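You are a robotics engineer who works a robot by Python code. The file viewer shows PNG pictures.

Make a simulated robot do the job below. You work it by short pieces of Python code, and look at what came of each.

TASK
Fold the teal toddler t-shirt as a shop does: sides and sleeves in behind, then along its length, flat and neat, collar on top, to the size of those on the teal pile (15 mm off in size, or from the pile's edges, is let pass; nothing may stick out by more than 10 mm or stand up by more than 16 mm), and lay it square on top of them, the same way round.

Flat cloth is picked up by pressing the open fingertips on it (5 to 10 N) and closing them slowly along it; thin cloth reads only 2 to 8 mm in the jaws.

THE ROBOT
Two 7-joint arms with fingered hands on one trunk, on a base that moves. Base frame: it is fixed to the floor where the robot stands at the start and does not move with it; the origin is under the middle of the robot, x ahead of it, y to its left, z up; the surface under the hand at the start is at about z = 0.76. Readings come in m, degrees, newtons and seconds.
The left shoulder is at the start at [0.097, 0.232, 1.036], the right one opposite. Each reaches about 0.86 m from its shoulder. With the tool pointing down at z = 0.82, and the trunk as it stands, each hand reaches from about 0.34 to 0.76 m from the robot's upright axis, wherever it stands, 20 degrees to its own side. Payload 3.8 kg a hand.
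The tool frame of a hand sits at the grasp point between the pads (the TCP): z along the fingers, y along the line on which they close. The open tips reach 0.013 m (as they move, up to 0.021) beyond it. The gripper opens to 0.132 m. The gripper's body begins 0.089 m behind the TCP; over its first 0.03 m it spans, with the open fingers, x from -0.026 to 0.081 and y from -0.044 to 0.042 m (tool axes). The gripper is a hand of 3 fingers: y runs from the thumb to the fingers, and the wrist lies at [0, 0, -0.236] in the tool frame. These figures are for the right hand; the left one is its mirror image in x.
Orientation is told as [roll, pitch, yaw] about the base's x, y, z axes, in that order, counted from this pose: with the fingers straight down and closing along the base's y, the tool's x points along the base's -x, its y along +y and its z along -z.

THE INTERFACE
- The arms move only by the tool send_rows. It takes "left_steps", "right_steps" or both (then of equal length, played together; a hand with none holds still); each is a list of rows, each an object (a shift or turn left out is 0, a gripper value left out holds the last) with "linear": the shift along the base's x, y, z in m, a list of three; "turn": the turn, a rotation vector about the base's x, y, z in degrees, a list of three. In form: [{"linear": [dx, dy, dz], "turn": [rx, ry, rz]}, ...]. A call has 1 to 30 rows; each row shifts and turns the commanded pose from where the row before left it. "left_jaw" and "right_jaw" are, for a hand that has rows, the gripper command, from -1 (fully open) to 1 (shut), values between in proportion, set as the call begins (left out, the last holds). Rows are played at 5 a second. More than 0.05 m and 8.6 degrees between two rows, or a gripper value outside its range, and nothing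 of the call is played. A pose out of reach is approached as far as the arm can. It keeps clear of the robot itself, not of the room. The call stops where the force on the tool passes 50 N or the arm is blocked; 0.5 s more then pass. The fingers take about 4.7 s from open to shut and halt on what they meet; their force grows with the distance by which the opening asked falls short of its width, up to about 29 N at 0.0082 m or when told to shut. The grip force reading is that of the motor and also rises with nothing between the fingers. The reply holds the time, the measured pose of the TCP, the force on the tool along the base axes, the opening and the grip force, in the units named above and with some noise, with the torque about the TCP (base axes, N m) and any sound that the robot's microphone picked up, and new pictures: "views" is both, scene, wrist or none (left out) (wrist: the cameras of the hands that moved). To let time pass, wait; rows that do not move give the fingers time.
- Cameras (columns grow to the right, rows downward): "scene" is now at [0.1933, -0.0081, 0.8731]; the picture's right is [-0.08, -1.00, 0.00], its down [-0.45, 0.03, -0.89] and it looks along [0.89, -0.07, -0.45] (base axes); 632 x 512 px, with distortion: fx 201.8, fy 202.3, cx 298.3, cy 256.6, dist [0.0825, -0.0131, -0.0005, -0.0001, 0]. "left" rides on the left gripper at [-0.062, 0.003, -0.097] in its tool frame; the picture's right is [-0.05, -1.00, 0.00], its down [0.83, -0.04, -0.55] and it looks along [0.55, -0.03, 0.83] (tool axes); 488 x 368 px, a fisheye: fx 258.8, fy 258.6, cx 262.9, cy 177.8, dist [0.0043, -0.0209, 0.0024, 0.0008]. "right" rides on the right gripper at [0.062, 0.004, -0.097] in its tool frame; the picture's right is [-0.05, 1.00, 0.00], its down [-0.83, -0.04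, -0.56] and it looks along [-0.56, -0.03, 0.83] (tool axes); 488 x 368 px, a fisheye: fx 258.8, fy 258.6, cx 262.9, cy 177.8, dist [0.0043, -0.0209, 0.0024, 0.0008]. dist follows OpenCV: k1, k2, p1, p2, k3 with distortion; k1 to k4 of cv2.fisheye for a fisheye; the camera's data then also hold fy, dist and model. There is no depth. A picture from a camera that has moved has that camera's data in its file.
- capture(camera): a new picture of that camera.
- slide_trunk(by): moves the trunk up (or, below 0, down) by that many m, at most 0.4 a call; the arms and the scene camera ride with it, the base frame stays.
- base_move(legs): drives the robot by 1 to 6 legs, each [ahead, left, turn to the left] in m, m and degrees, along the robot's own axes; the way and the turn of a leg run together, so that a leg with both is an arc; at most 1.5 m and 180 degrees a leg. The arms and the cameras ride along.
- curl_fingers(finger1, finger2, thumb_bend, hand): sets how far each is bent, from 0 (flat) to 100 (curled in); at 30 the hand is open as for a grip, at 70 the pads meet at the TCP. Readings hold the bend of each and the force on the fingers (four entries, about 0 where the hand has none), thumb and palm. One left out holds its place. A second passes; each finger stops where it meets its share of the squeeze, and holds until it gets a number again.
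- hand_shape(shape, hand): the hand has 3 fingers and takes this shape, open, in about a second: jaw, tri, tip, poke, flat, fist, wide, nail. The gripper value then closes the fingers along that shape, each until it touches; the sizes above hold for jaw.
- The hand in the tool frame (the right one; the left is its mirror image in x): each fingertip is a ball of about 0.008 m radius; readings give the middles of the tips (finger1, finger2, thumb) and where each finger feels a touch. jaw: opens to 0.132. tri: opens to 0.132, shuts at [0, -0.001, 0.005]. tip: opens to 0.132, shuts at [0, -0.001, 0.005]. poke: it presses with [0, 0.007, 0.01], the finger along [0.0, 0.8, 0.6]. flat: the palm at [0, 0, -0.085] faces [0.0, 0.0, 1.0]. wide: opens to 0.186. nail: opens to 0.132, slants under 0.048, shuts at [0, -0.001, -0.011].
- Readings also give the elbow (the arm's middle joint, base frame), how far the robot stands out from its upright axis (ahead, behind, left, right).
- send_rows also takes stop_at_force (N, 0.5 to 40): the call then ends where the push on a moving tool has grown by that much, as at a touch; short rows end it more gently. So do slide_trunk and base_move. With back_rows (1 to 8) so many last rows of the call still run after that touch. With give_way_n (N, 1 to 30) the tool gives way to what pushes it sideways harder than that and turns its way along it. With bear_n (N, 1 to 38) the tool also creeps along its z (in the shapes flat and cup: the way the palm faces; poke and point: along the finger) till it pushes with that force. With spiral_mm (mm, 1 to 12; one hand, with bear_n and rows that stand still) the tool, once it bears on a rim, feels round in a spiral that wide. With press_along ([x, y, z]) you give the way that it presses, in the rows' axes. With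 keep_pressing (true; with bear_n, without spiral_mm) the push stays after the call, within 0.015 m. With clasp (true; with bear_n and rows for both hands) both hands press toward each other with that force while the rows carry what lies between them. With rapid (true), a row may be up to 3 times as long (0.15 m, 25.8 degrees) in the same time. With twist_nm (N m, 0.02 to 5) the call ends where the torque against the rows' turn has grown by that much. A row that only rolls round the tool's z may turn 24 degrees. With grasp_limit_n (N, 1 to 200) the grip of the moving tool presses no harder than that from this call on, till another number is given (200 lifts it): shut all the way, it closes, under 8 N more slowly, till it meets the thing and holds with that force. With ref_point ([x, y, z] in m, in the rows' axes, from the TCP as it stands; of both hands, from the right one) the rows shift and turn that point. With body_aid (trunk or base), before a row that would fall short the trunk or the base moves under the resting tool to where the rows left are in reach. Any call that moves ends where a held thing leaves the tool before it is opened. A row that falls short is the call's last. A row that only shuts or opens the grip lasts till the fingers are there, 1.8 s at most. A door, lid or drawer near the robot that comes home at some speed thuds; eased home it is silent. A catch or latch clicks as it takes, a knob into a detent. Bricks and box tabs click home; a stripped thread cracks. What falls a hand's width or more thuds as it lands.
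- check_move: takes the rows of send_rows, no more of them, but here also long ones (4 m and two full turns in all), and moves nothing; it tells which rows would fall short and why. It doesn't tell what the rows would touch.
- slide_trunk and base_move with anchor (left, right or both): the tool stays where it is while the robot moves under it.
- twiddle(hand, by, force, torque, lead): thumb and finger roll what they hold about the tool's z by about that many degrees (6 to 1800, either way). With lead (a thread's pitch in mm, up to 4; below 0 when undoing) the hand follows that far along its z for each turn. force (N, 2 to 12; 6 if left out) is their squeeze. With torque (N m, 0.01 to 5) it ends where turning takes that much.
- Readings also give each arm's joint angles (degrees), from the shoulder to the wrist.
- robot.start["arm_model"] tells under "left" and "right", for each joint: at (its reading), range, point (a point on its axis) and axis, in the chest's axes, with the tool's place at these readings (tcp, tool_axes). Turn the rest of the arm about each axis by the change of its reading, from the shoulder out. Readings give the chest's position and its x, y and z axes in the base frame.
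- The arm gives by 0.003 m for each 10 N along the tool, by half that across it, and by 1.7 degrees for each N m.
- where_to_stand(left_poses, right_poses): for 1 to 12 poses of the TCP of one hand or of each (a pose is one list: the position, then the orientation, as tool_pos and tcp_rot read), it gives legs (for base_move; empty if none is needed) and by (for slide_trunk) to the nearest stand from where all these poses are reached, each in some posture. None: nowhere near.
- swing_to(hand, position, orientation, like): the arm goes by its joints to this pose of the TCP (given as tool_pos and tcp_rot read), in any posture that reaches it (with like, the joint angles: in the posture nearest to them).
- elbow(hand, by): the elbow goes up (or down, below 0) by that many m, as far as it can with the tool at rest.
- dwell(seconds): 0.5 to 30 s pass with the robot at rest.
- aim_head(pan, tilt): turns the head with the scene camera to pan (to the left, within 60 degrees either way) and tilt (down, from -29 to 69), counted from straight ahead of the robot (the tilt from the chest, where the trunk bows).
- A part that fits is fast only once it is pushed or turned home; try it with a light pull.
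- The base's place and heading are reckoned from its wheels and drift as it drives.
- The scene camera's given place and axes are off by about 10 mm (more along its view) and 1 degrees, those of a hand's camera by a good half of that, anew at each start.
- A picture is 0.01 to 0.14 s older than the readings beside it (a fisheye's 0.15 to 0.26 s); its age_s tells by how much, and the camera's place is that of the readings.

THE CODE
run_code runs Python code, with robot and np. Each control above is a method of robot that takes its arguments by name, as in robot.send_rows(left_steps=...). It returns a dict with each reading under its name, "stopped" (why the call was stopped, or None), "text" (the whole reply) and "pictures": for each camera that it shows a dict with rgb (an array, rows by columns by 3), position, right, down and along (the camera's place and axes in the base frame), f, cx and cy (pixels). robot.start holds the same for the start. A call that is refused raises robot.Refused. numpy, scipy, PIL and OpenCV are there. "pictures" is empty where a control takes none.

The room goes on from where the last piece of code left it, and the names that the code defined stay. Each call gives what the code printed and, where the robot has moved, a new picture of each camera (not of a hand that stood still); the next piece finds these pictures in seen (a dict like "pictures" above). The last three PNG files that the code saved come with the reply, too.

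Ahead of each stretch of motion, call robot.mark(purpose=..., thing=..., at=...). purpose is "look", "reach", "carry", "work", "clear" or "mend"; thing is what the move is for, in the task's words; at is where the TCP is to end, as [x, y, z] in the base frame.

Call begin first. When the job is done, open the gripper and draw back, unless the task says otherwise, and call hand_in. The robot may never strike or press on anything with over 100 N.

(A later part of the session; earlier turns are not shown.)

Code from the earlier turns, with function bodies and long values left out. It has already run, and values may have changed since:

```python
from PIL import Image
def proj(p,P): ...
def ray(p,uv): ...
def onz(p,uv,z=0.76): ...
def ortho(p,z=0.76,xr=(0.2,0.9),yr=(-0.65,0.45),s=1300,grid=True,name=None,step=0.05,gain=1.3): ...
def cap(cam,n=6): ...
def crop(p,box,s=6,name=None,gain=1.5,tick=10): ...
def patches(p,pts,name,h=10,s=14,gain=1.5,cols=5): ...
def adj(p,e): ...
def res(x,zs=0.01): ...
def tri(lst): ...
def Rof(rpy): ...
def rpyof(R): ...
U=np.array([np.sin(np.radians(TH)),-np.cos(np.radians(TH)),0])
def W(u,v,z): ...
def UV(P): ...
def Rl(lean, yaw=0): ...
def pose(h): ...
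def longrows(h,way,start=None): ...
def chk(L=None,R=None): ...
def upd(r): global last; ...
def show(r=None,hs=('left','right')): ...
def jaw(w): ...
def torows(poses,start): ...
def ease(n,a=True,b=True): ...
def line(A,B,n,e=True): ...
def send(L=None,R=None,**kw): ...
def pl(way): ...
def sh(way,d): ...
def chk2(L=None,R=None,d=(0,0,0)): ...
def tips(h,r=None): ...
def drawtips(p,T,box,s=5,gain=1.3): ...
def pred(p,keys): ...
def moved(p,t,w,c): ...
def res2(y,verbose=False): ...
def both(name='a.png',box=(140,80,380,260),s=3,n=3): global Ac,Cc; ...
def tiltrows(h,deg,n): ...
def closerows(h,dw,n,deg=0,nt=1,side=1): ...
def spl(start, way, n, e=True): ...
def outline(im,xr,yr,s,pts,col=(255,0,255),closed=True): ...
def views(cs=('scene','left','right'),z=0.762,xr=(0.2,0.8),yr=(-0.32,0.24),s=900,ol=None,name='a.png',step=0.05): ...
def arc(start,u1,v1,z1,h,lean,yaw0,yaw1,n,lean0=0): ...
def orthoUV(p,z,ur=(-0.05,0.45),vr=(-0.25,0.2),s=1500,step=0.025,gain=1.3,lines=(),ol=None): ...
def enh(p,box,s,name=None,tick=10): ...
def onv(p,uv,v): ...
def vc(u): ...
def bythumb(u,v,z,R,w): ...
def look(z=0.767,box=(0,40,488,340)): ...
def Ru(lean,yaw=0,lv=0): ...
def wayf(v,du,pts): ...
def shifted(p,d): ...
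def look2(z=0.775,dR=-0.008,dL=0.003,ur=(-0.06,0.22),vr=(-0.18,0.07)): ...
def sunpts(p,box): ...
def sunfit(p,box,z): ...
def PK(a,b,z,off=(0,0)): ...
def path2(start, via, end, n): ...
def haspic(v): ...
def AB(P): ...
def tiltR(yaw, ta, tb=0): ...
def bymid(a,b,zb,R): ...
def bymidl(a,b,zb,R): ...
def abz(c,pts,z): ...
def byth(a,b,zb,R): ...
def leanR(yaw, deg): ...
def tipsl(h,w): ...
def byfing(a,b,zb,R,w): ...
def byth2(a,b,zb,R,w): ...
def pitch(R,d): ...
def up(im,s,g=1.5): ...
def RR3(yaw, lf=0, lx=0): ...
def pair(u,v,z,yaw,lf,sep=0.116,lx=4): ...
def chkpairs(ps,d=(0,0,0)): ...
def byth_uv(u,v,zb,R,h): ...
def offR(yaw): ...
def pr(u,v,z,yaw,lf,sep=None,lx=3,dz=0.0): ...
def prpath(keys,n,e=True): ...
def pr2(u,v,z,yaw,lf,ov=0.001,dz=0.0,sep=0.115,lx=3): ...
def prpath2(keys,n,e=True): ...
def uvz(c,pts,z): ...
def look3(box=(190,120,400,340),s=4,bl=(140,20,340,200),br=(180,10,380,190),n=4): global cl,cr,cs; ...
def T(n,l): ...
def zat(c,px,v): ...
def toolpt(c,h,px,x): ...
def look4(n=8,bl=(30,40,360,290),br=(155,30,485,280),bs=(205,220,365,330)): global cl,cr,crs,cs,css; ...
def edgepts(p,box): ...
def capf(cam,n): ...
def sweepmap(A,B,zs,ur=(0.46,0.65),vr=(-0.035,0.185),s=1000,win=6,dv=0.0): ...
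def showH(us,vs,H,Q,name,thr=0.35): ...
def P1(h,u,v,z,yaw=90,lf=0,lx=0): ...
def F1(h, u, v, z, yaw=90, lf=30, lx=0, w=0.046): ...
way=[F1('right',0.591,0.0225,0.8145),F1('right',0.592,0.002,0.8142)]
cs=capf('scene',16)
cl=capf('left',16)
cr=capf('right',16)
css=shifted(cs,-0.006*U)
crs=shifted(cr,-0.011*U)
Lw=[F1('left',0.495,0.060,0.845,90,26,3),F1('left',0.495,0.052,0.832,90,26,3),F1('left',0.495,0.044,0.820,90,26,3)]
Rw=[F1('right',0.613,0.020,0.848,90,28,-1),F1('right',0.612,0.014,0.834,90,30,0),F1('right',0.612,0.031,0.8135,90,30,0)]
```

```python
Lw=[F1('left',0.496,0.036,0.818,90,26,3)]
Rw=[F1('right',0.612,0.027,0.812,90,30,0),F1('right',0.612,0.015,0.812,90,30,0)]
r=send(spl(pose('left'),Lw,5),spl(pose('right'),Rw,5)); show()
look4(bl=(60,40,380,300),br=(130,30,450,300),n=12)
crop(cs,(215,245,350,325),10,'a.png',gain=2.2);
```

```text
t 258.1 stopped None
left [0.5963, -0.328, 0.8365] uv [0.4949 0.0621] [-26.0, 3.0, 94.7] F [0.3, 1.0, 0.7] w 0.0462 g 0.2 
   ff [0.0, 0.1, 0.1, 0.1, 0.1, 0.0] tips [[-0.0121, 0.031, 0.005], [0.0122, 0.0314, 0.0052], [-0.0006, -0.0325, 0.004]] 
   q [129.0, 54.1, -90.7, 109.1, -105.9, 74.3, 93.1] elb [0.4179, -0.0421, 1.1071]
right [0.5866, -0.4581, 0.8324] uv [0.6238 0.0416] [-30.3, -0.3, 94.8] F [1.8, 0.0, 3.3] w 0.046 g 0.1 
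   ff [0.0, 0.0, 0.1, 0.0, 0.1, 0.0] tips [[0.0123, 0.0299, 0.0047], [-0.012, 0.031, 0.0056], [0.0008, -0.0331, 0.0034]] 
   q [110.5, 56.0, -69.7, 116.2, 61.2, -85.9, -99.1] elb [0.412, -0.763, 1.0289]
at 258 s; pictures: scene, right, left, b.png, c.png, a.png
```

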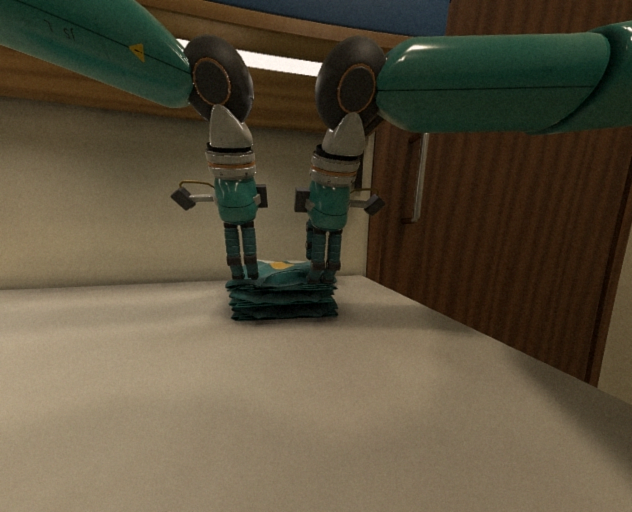

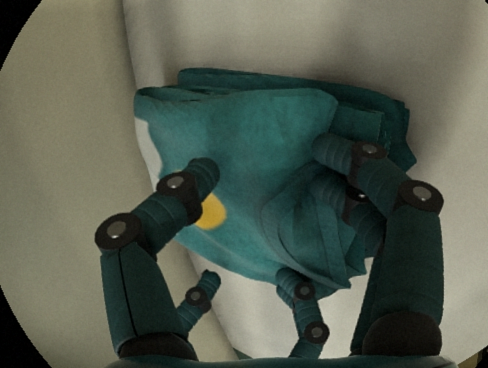

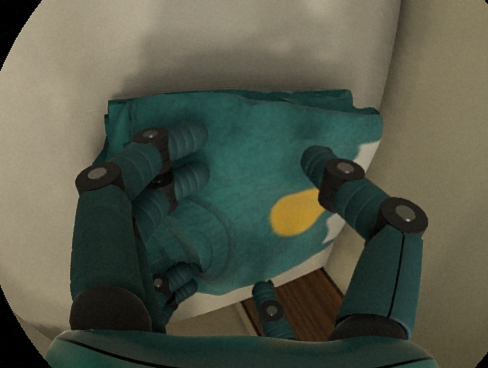

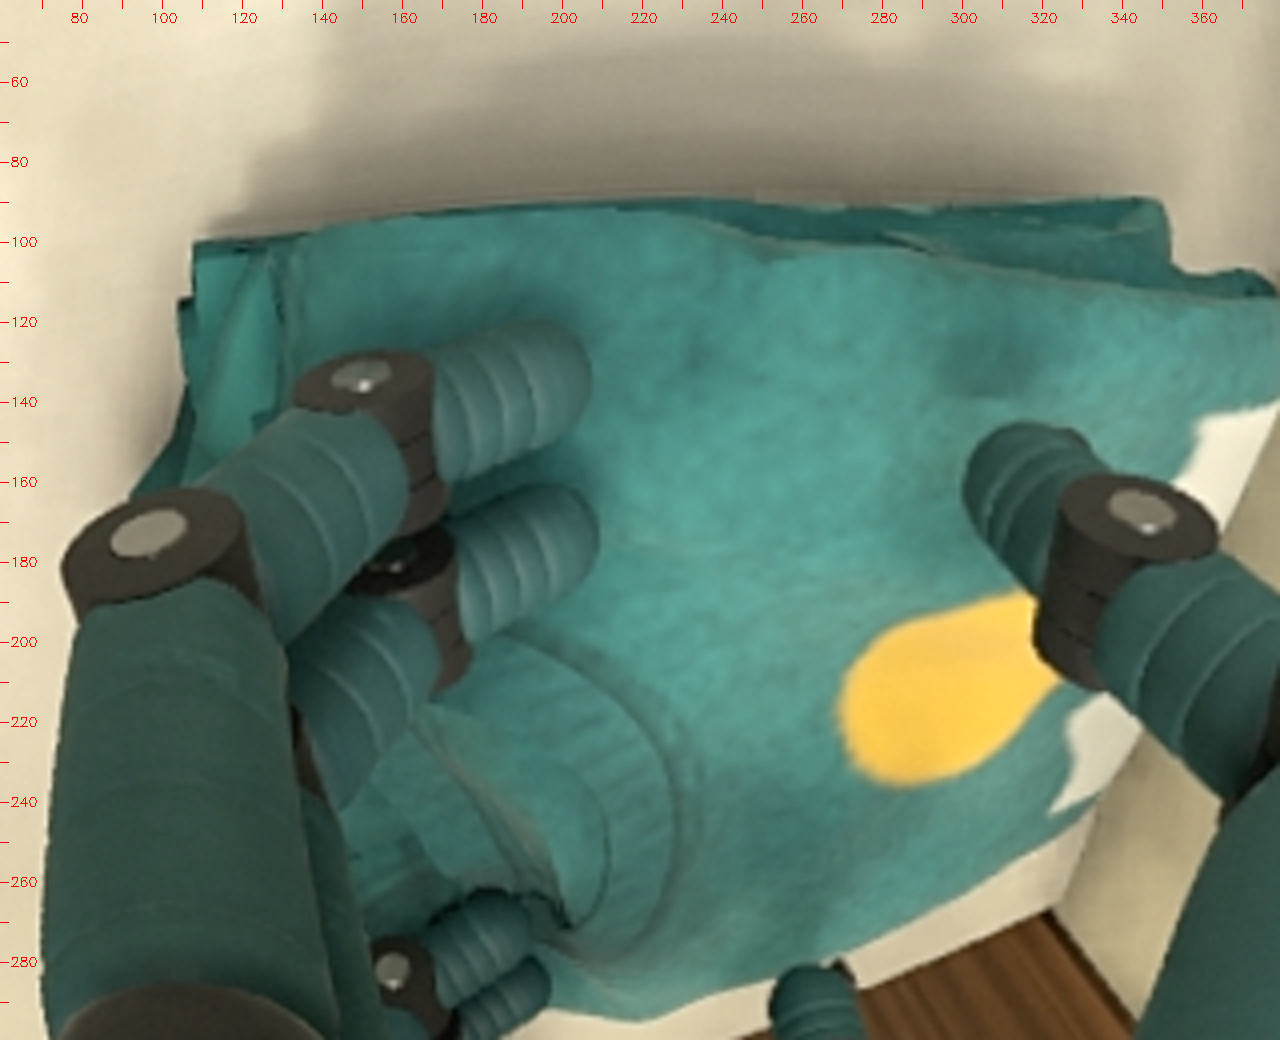

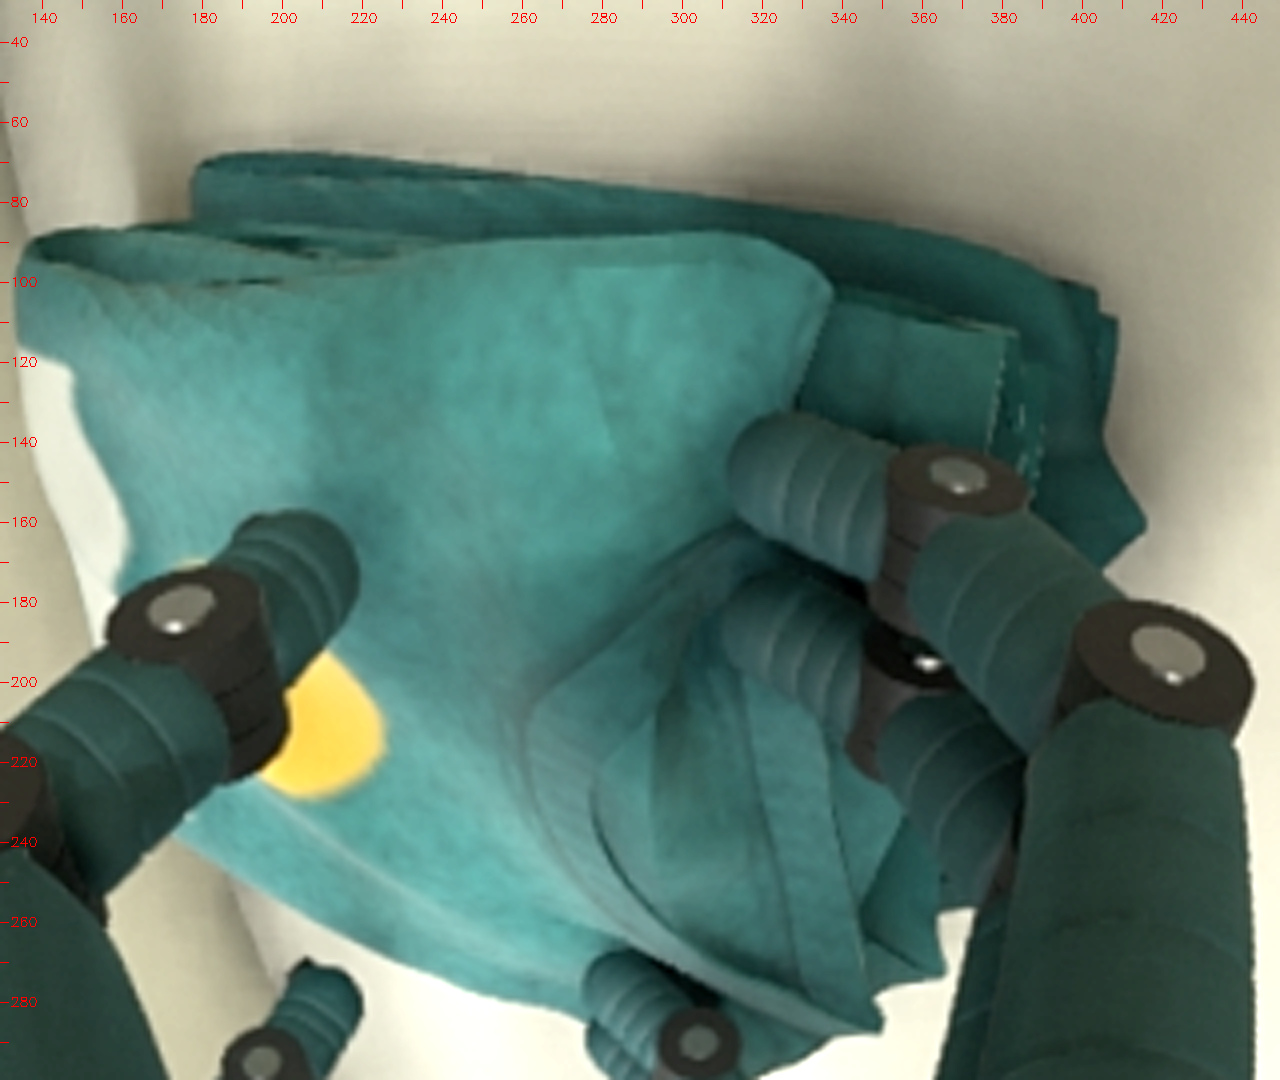

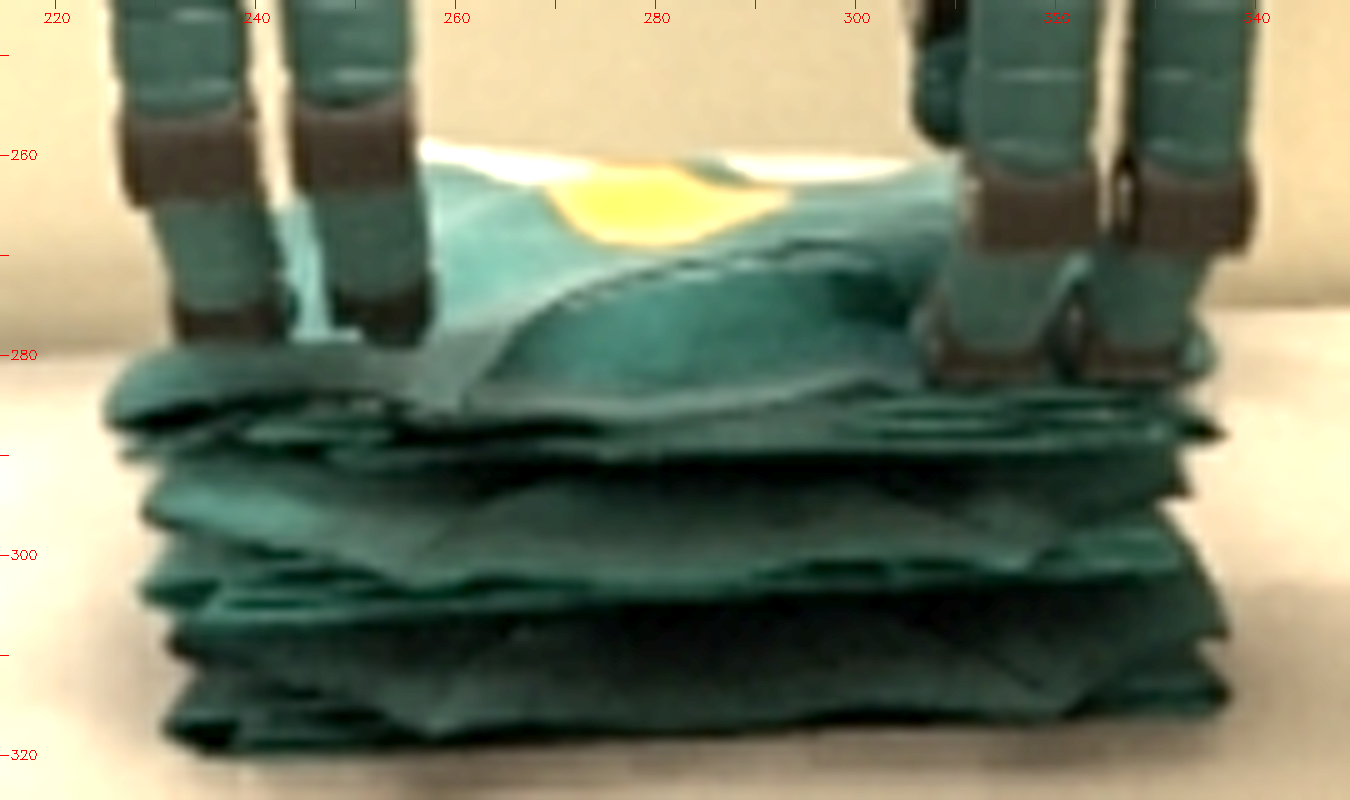

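```python
print('shR',uvz(crs,[(337,101)],0.812),'backband',uvz(crs,[(336,218),(343,260)],0.807),'tipL',uvz(crs,[(350,287)],0.812),'hemR',uvz(crs,[(383,112)],0.802))
print('pile tips (bottom R, top L)',uvz(crs,[(416,161)],0.766),uvz(crs,[(365,273)],0.785), 'pile hem',uvz(crs,[(409,109)],0.764))
print('shL',uvz(cl,[(131,103),(131,135)],0.811),'hemL',uvz(cl,[(124,104),(128,125)],0.805),'pile hem L',uvz(cl,[(108,100)],0.782))
T('sun near',[(cl,(268.5,217)),(crs,(225.5,213))])
print('fold',uvz(crs,[(134,93),(134,125)],0.812),uvz(cl,[(381,120)],0.815),'pile',uvz(cl,[(352,100)],0.787),uvz(cl,[(349,90)],0.77),uvz(crs,[(178,76)],0.77))
Image.fromarray(np.hstack([orthoUV(cl,0.812,(0.44,0.67),(-0.05,0.22),3000,gain=1.7),orthoUV(crs,0.812,(0.44,0.67),(-0.05,0.22),3000,gain=1.7)])).save('a.png')
```

```text
shR [[648.0, 15.0]] backband [[574.0, 9.0], [538.0, -2.0]] tipL [[515.0, -13.0]] hemR [[644.0, -6.0]]
pile tips (bottom R, top L) [[604.0, -32.0]] [[502.0, -21.0]] pile hem [[637.0, -20.0]]
shL [[464.0, 9.0], [481.0, 7.0]] hemL [[466.0, 6.0], [477.0, 6.0]] pile hem L [[469.0, -5.0]]
sun near [0.5579 0.0861] 0.8193 [[0.5, 0.1], [0.5, -0.0]]
fold [[641.0, 174.0], [611.0, 187.0]] [[493.0, 184.0]] pile [[487.0, 175.0]] [[484.0, 187.0]] [[644.0, 164.0]]
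at 258 s; pictures: a.png
```

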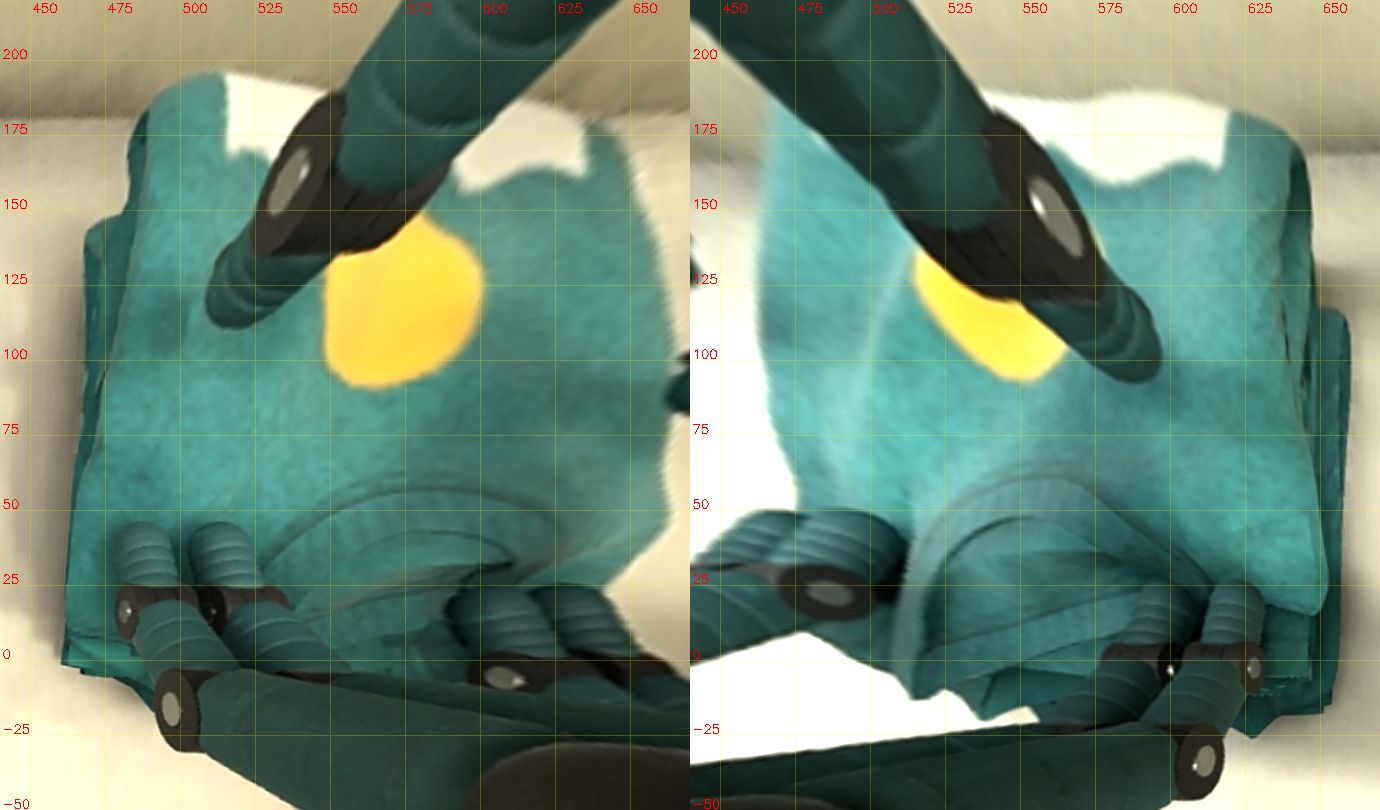

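```python
Rw=[F1('right',0.611,0.014,0.830,90,30,0),F1('right',0.609,0.030,0.847,90,30,0),F1('right',0.607,0.048,0.844,90,30,0),F1('right',0.607,0.049,0.830,90,30,0),F1('right',0.607,0.046,0.818,90,30,0)]
robot.mark(purpose='work',thing='teal t-shirt',at=[float(a) for a in Rw[-1][0]])
r=send(None,spl(pose('right'),Rw,11)); show(hs=('right',))
look4(bl=(60,140,300,320),br=(230,60,470,310),n=12)
crop(cs,(215,245,350,325),10,'a.png',gain=2.2); crop(cr,(230,60,470,310),5,'c.png',gain=2.0);
```

```text
t 261.6 stopped None
right [0.6145, -0.4498, 0.836] uv [0.6178 0.07  ] [-29.7, -0.1, 94.9] F [0.9, 0.9, 1.1] w 0.0457 g 0.0 
   ff [0.1, 0.1, 0.1, 0.1, 0.0, 0.0] tips [[0.0123, 0.0299, 0.0047], [-0.0119, 0.0295, 0.0055], [0.0008, -0.0331, 0.0034]] 
   q [111.9, 53.4, -70.4, 108.9, 62.4, -84.1, -103.4] elb [0.4182, -0.748, 1.033]
at 262 s; pictures: scene, right, b.png, a.png, c.png
```

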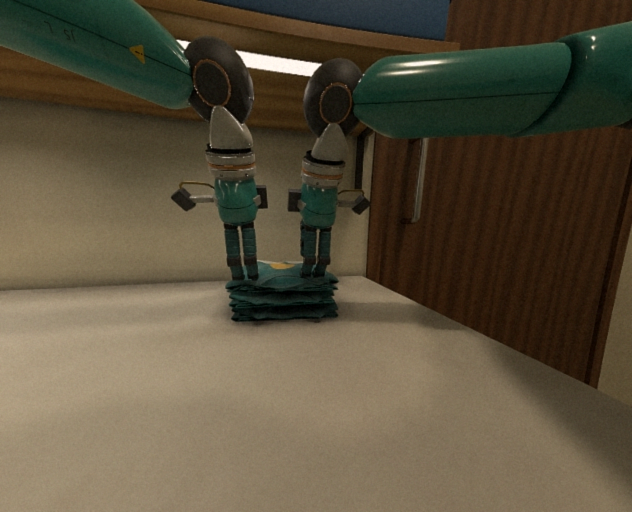

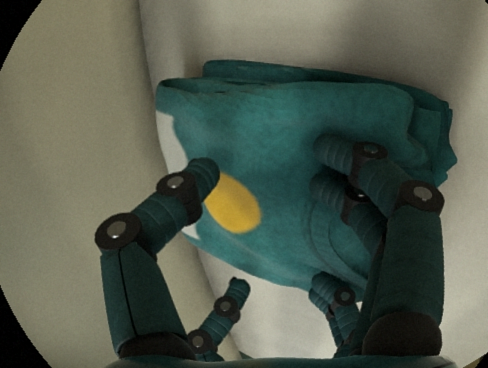

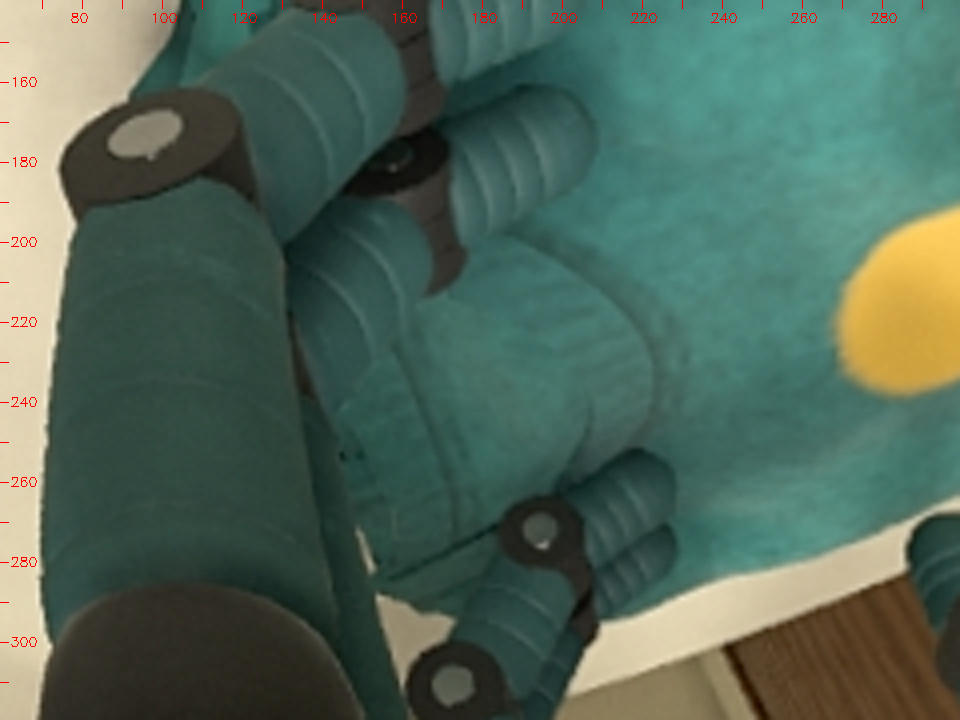

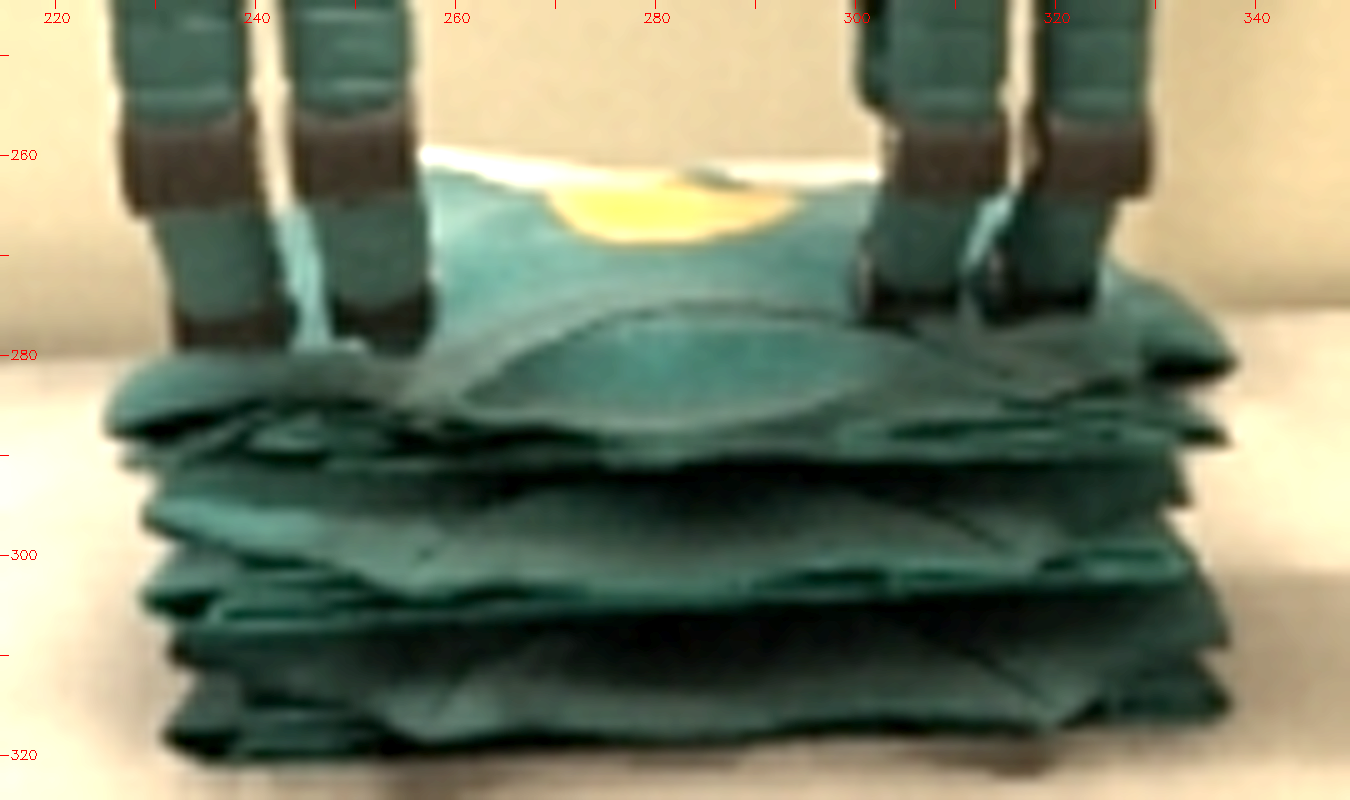

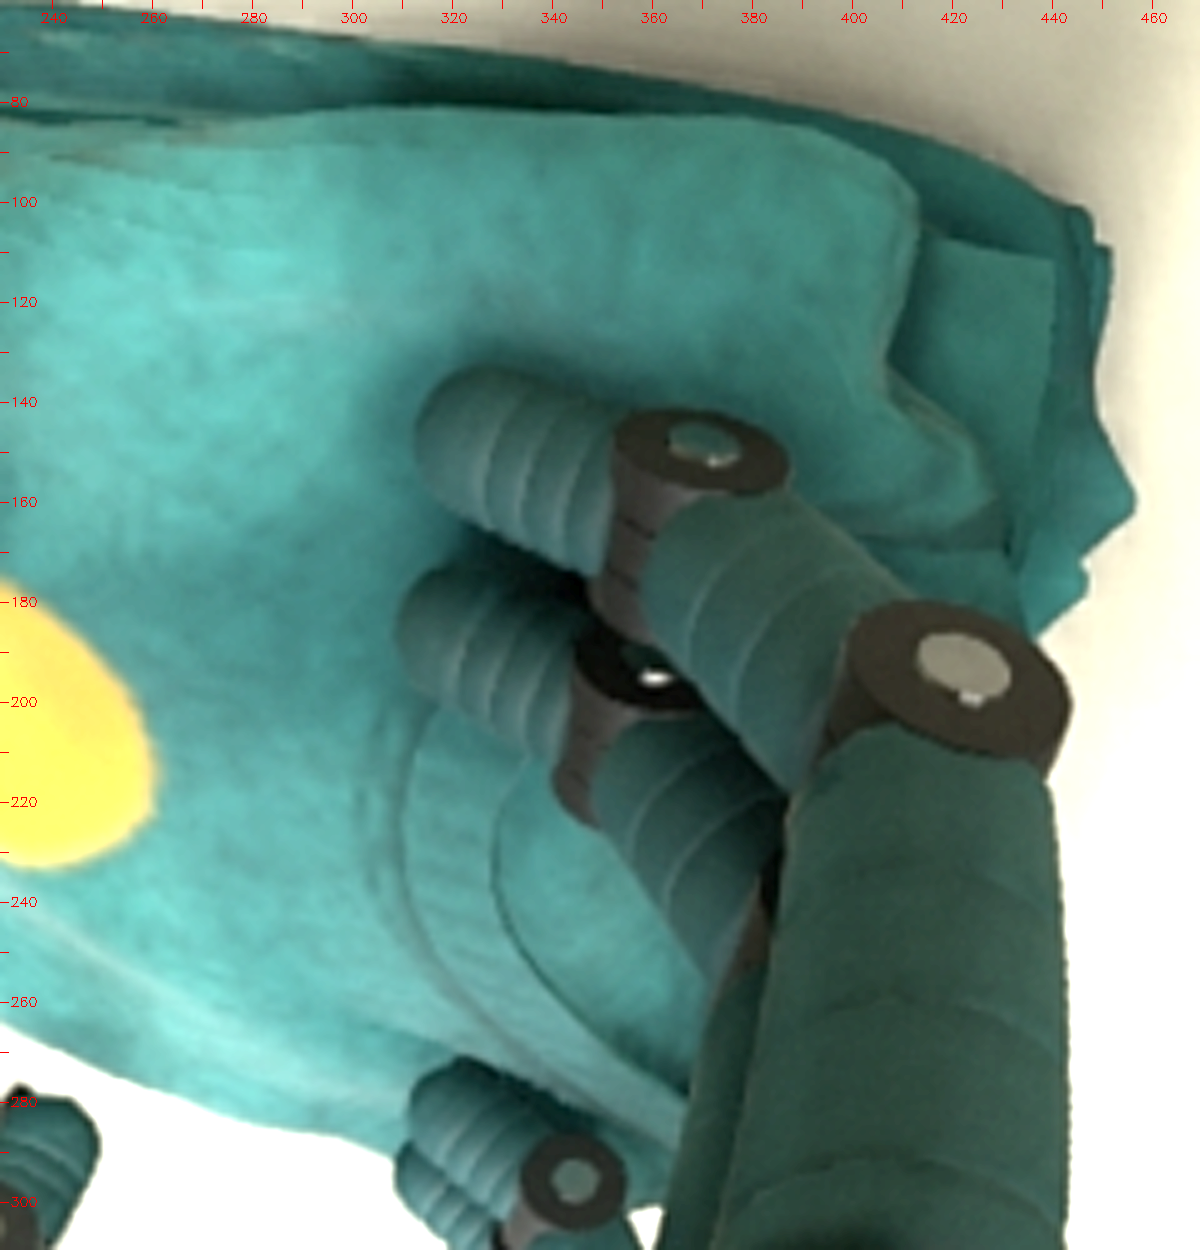

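```python
Lw=[F1('left',0.496,0.037,0.836,90,26,3),F1('left',0.498,0.060,0.851,90,26,3),F1('left',0.502,0.112,0.851,90,26,3)]
Rw=[F1('right',0.608,0.047,0.836,90,29,-1),F1('right',0.610,0.066,0.851,90,27,-2),F1('right',0.613,0.112,0.851,90,26,-3)]
robot.mark(purpose='work',thing='teal t-shirt',at=[float(a) for a in F1('left',0.502,0.165,0.815,90,26,3)[0]])
r=send(spl(pose('left'),Lw,8),spl(pose('right'),Rw,8)); show()
cs=capf('scene',20); cl=capf('left',20); cr=capf('right',20); css=shifted(cs,-0.006*U); crs=shifted(cr,-0.011*U); N5=dict(cl=cl,crs=crs,css=css)
crop(cs,(215,245,350,325),10,'a.png',gain=2.2); crop(cl,(0,50,320,290),4,'b.png',gain=1.6); crop(cr,(188,40,488,290),4,'c.png',gain=1.7);
```

```text
t 263.6 stopped None
left [0.6714, -0.3274, 0.868] uv [0.5006 0.137 ] [-26.0, 3.0, 94.7] F [-0.4, 0.4, -0.4] w 0.0465 g 0.1 
   ff [0.0, 0.0, 0.1, 0.1, 0.1, 0.0] tips [[-0.0121, 0.031, 0.005], [0.0122, 0.0314, 0.0052], [-0.0006, -0.0325, 0.004]] 
   q [130.5, 50.3, -89.5, 90.6, -100.0, 72.6, 77.7] elb [0.4241, -0.064, 1.111]
right [0.6842, -0.4508, 0.8689] uv [0.6247 0.1394] [-26.1, -3.0, 94.6] F [0.0, -0.2, -0.4] w 0.047 g 0.0 
   ff [0.0, 0.0, 0.0, 0.0, 0.1, 0.0] tips [[0.0123, 0.0308, 0.0052], [-0.0116, 0.0312, 0.0046], [0.0008, -0.0331, 0.0034]] 
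   q [115.3, 49.6, -67.0, 88.4, 70.8, -81.3, -119.1] elb [0.4281, -0.7239, 1.043]
at 264 s; pictures: scene, right, left, a.png, b.png, c.png
```

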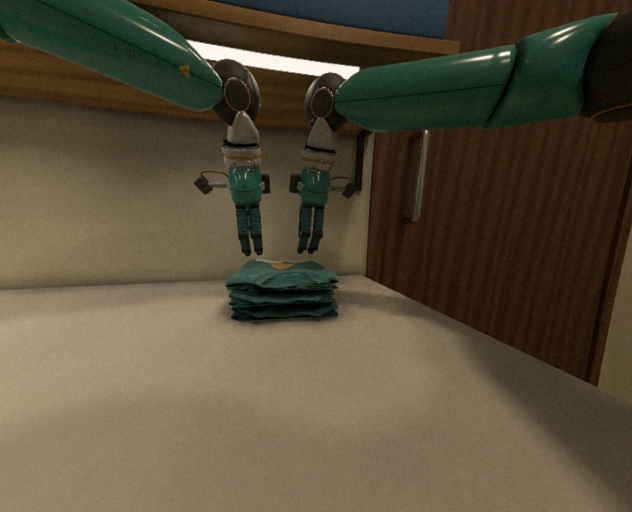

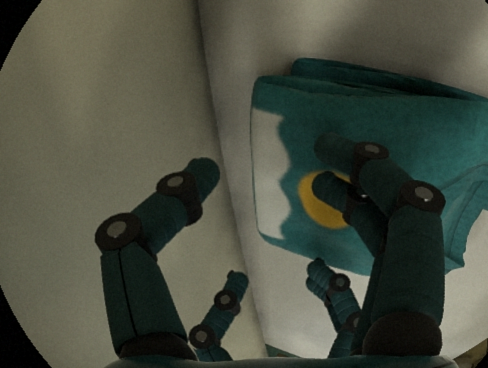

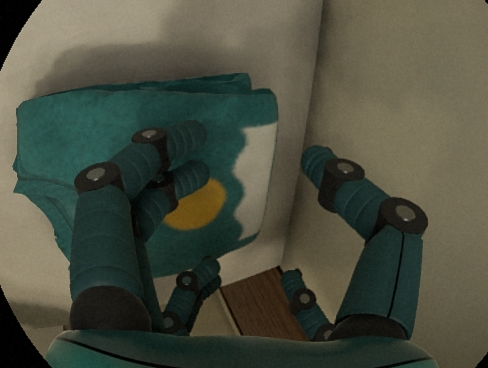

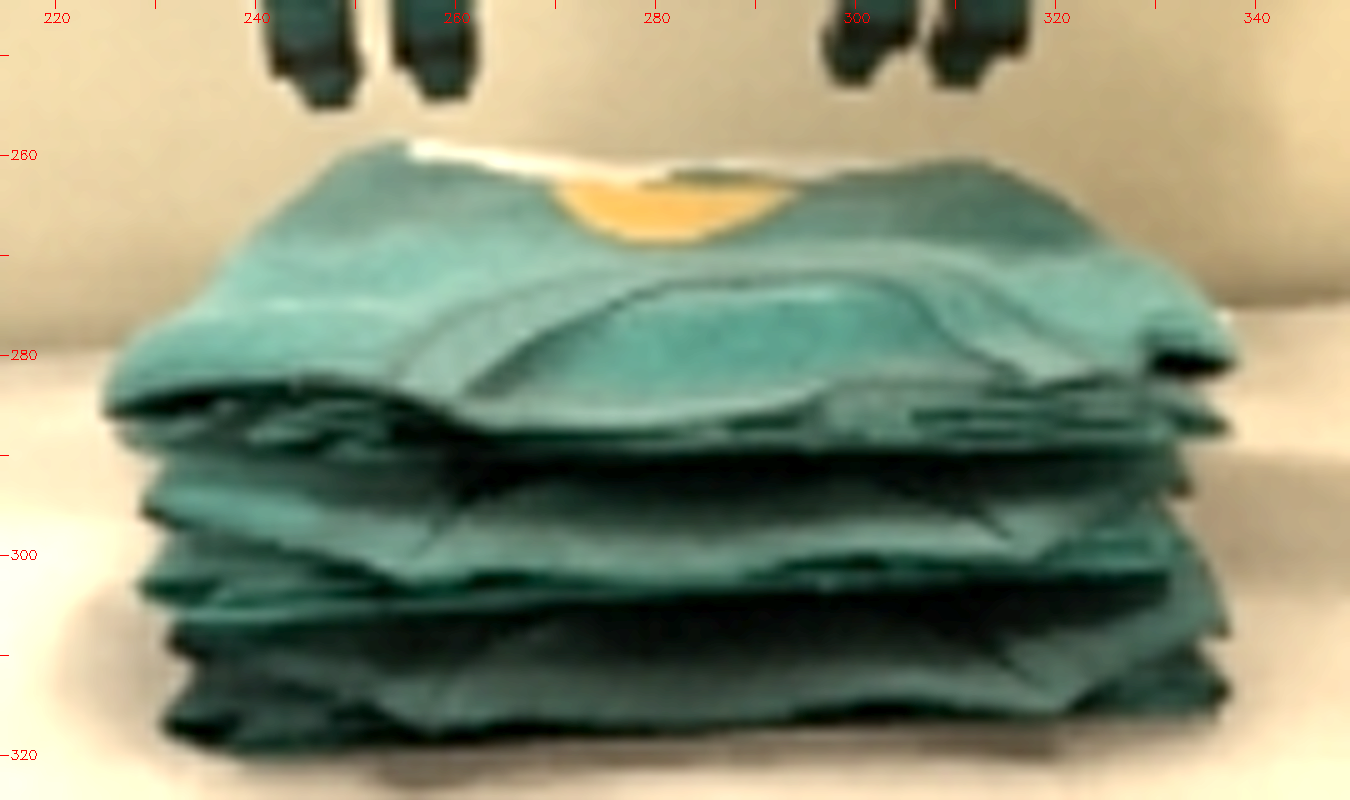

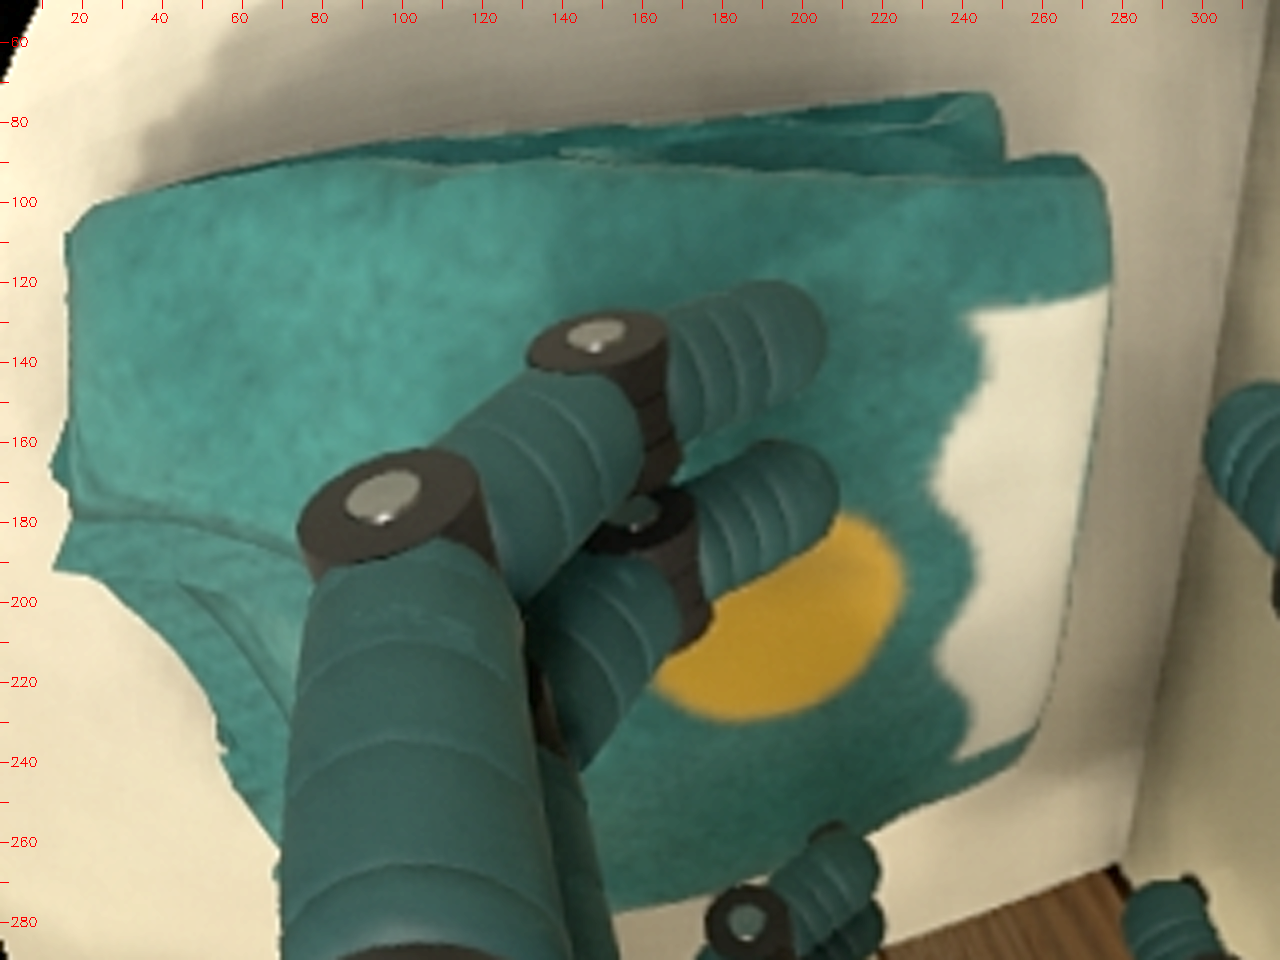

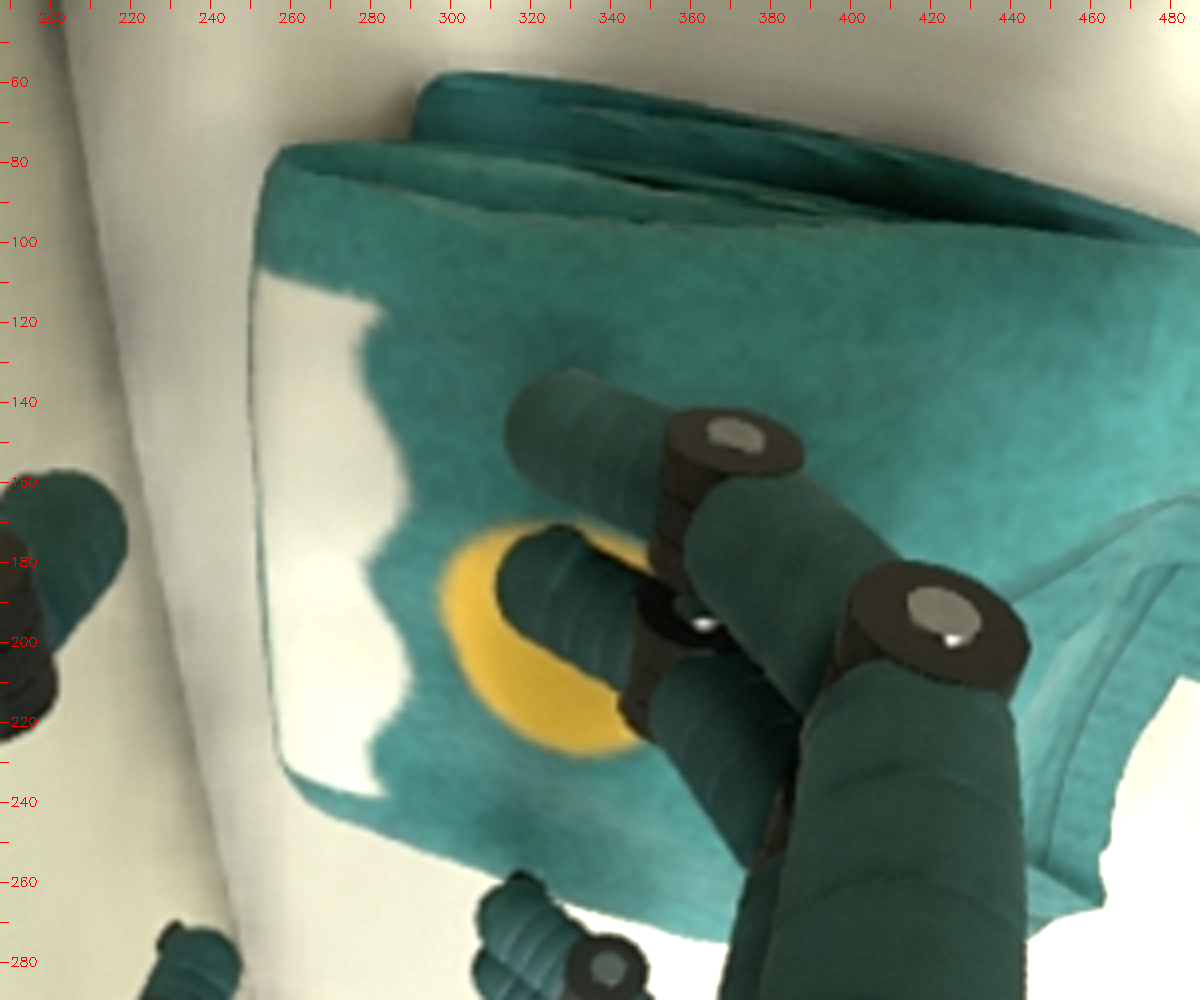

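```python
for n,l in [('cloud dip L',[(cl,(231.5,168)),(crs,(290.5,209))]),('cloud peak mid',[(cl,(243,194)),(crs,(277.5,182))]),('cloud dip R',[(cl,(232.5,215)),(crs,(290,163))]),
 ('cloud corner L',[(cl,(239,128)),(crs,(285,239))]),('cloud corner R',[(cl,(236,241)),(crs,(285,117))]),
 ('sun far',[(cl,(226,195)),(crs,(297,188))]),('cloud edge L',[(cl,(276,122)),(crs,(258,231))]),('cloud edge R',[(cl,(257,232)),(crs,(252,107))]),
 ('tipL',[(cl,(12.5,191.5)),(crs,(464,266)),(css,(260,286))])]:
    T(n,l)
for px,v in [((252,259),0.16),((245,263),0.12),((311,260.5),0.12),((311,260.5),0.15),((300,262),0.14),((287,261.5),0.15),((300,268.5),0.055),((330,271),0.04),((245,274),0.03)]: print(px,zat(css,px,v))
print('shoulder L',zat(css,(224.8,285),0.012),'R',zat(css,(338.3,280),0.015),'hem L',zat(css,(226.5,289),0.005),'hem R',zat(css,(337.3,287),-0.003))
print('pile top shirt: shoulders',zat(css,(228.5,295),0.012),zat(css,(333.8,293),0.012),'hem',zat(css,(228.3,303),-0.005),zat(css,(333.5,300),-0.005))
print('pile bottom shirt: shoulders',zat(css,(231,308),0.008),zat(css,(337.3,307),0.006),'hem',zat(css,(230.5,317),-0.008),zat(css,(337.5,314),-0.010))
Image.fromarray(np.hstack([orthoUV(cl,0.815,(0.44,0.67),(-0.05,0.22),3000,gain=1.7),orthoUV(crs,0.815,(0.44,0.67),(-0.05,0.22),3000,gain=1.7)])).save('a.png')
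```

```text
cloud dip L [0.5397 0.1468] 0.8159 [[1.6, 0.0], [1.5, -0.0]]
cloud peak mid [0.5667 0.1563] 0.8174 [[1.8, 0.1], [1.9, -0.1]]
cloud dip R [0.5867 0.1463] 0.8178 [[1.1, -0.0], [1.3, -0.0]]
cloud corner L [0.5049 0.15  ] 0.8211 [[2.0, 0.1], [1.4, -0.0]]
cloud corner R [0.6222 0.1491] 0.8186 [[0.8, 0.0], [1.1, -0.0]]
sun far [0.564  0.1415] 0.8163 [[1.1, -0.0], [1.2, 0.0]]
cloud edge L [0.5045 0.1777] 0.8209 [[1.7, 0.2], [1.2, -0.1]]
cloud edge R [0.6249 0.1741] 0.8141 [[1.4, 0.1], [2.1, -0.2]]
tipL [ 0.5172 -0.0176] 0.8139 [[1.3, -0.7], [1.1, 0.4], [-0.3, -0.1]]
(252, 259) [0.4955 0.16   0.8268]
(245, 263) [0.4838 0.12   0.8248]
(311, 260.5) [0.6252 0.12   0.8269]
(311, 260.5) [0.632 0.15  0.822]
(300, 262) [0.6039 0.14   0.8207]
(287, 261.5) [0.575  0.15   0.8209]
(300, 268.5) [0.5894 0.055  0.823 ]
(330, 271) [0.6429 0.04   0.8199]
(245, 274) [0.4922 0.03   0.8216]
shoulder L [0.4634 0.012  0.8093] R [0.6499 0.015  0.8092] hem L [0.467  0.005  0.8049] hem R [ 0.6417 -0.003   0.8024]
pile top shirt: shoulders [0.4682 0.012  0.793 ] [0.6414 0.012  0.7874] hem [ 0.4706 -0.005   0.7862] [ 0.6351 -0.005   0.7815]
pile bottom shirt: shoulders [0.472  0.008  0.7731] [0.646  0.006  0.7646] hem [ 0.4736 -0.008   0.7656] [ 0.6406 -0.01    0.7595]
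at 264 s; pictures: a.png
```

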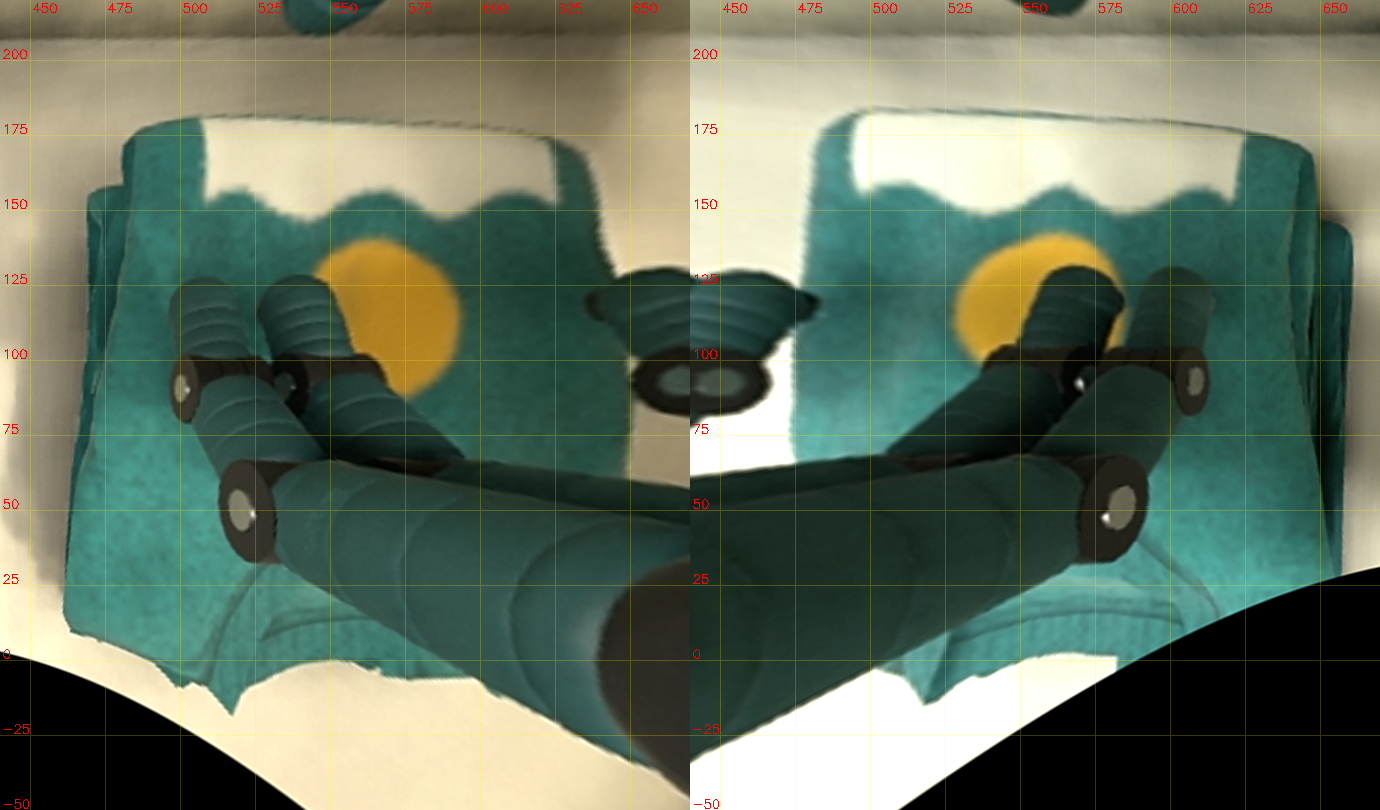

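```python
Lw=[F1('left',0.504,0.150,0.846,90,28,3),F1('left',0.505,0.165,0.832,90,28,3),F1('left',0.505,0.166,0.8115,90,28,3)]
Rw=[F1('right',0.618,0.146,0.846,90,28,-3),F1('right',0.620,0.159,0.832,90,28,-3),F1('right',0.620,0.160,0.8115,90,28,-3)]
L=spl(pose('left'),Lw,8); R=spl(pose('right'),Rw,8)
r=send(L+[L[-1]]*4,R+[R[-1]]*4); show()
look4(bl=(0,40,340,300),br=(150,30,488,290))
```

```text
t 266.5 stopped None
left [0.7253, -0.3271, 0.8331] uv [0.5048 0.1907] [-28.3, 3.0, 94.9] F [-0.7, 0.8, 3.0] w 0.0462 g 0.0 
   ff [0.0, 0.1, 0.0, 0.0, 0.0, 0.0] tips [[-0.0121, 0.031, 0.005], [0.0122, 0.0314, 0.0052], [-0.0006, -0.0325, 0.004]] 
   q [125.9, 44.6, -90.4, 77.7, -103.7, 67.1, 71.9] elb [0.4361, -0.088, 1.082]
right [0.73, -0.4551, 0.8319] uv [0.6328 0.1847] [-27.8, -2.7, 95.0] F [-0.3, 0.1, 3.2] w 0.0467 g 0.1 
   ff [0.0, 0.0, 0.1, 0.1, 0.0, 0.0] tips [[0.0123, 0.0306, 0.0045], [-0.0116, 0.0312, 0.0046], [0.0008, -0.0331, 0.0034]] 
   q [112.9, 45.4, -69.3, 77.4, 67.7, -74.3, -125.5] elb [0.4329, -0.706, 1.025]
at 266 s; pictures: scene, right, left, a.png, b.png, c.png
```

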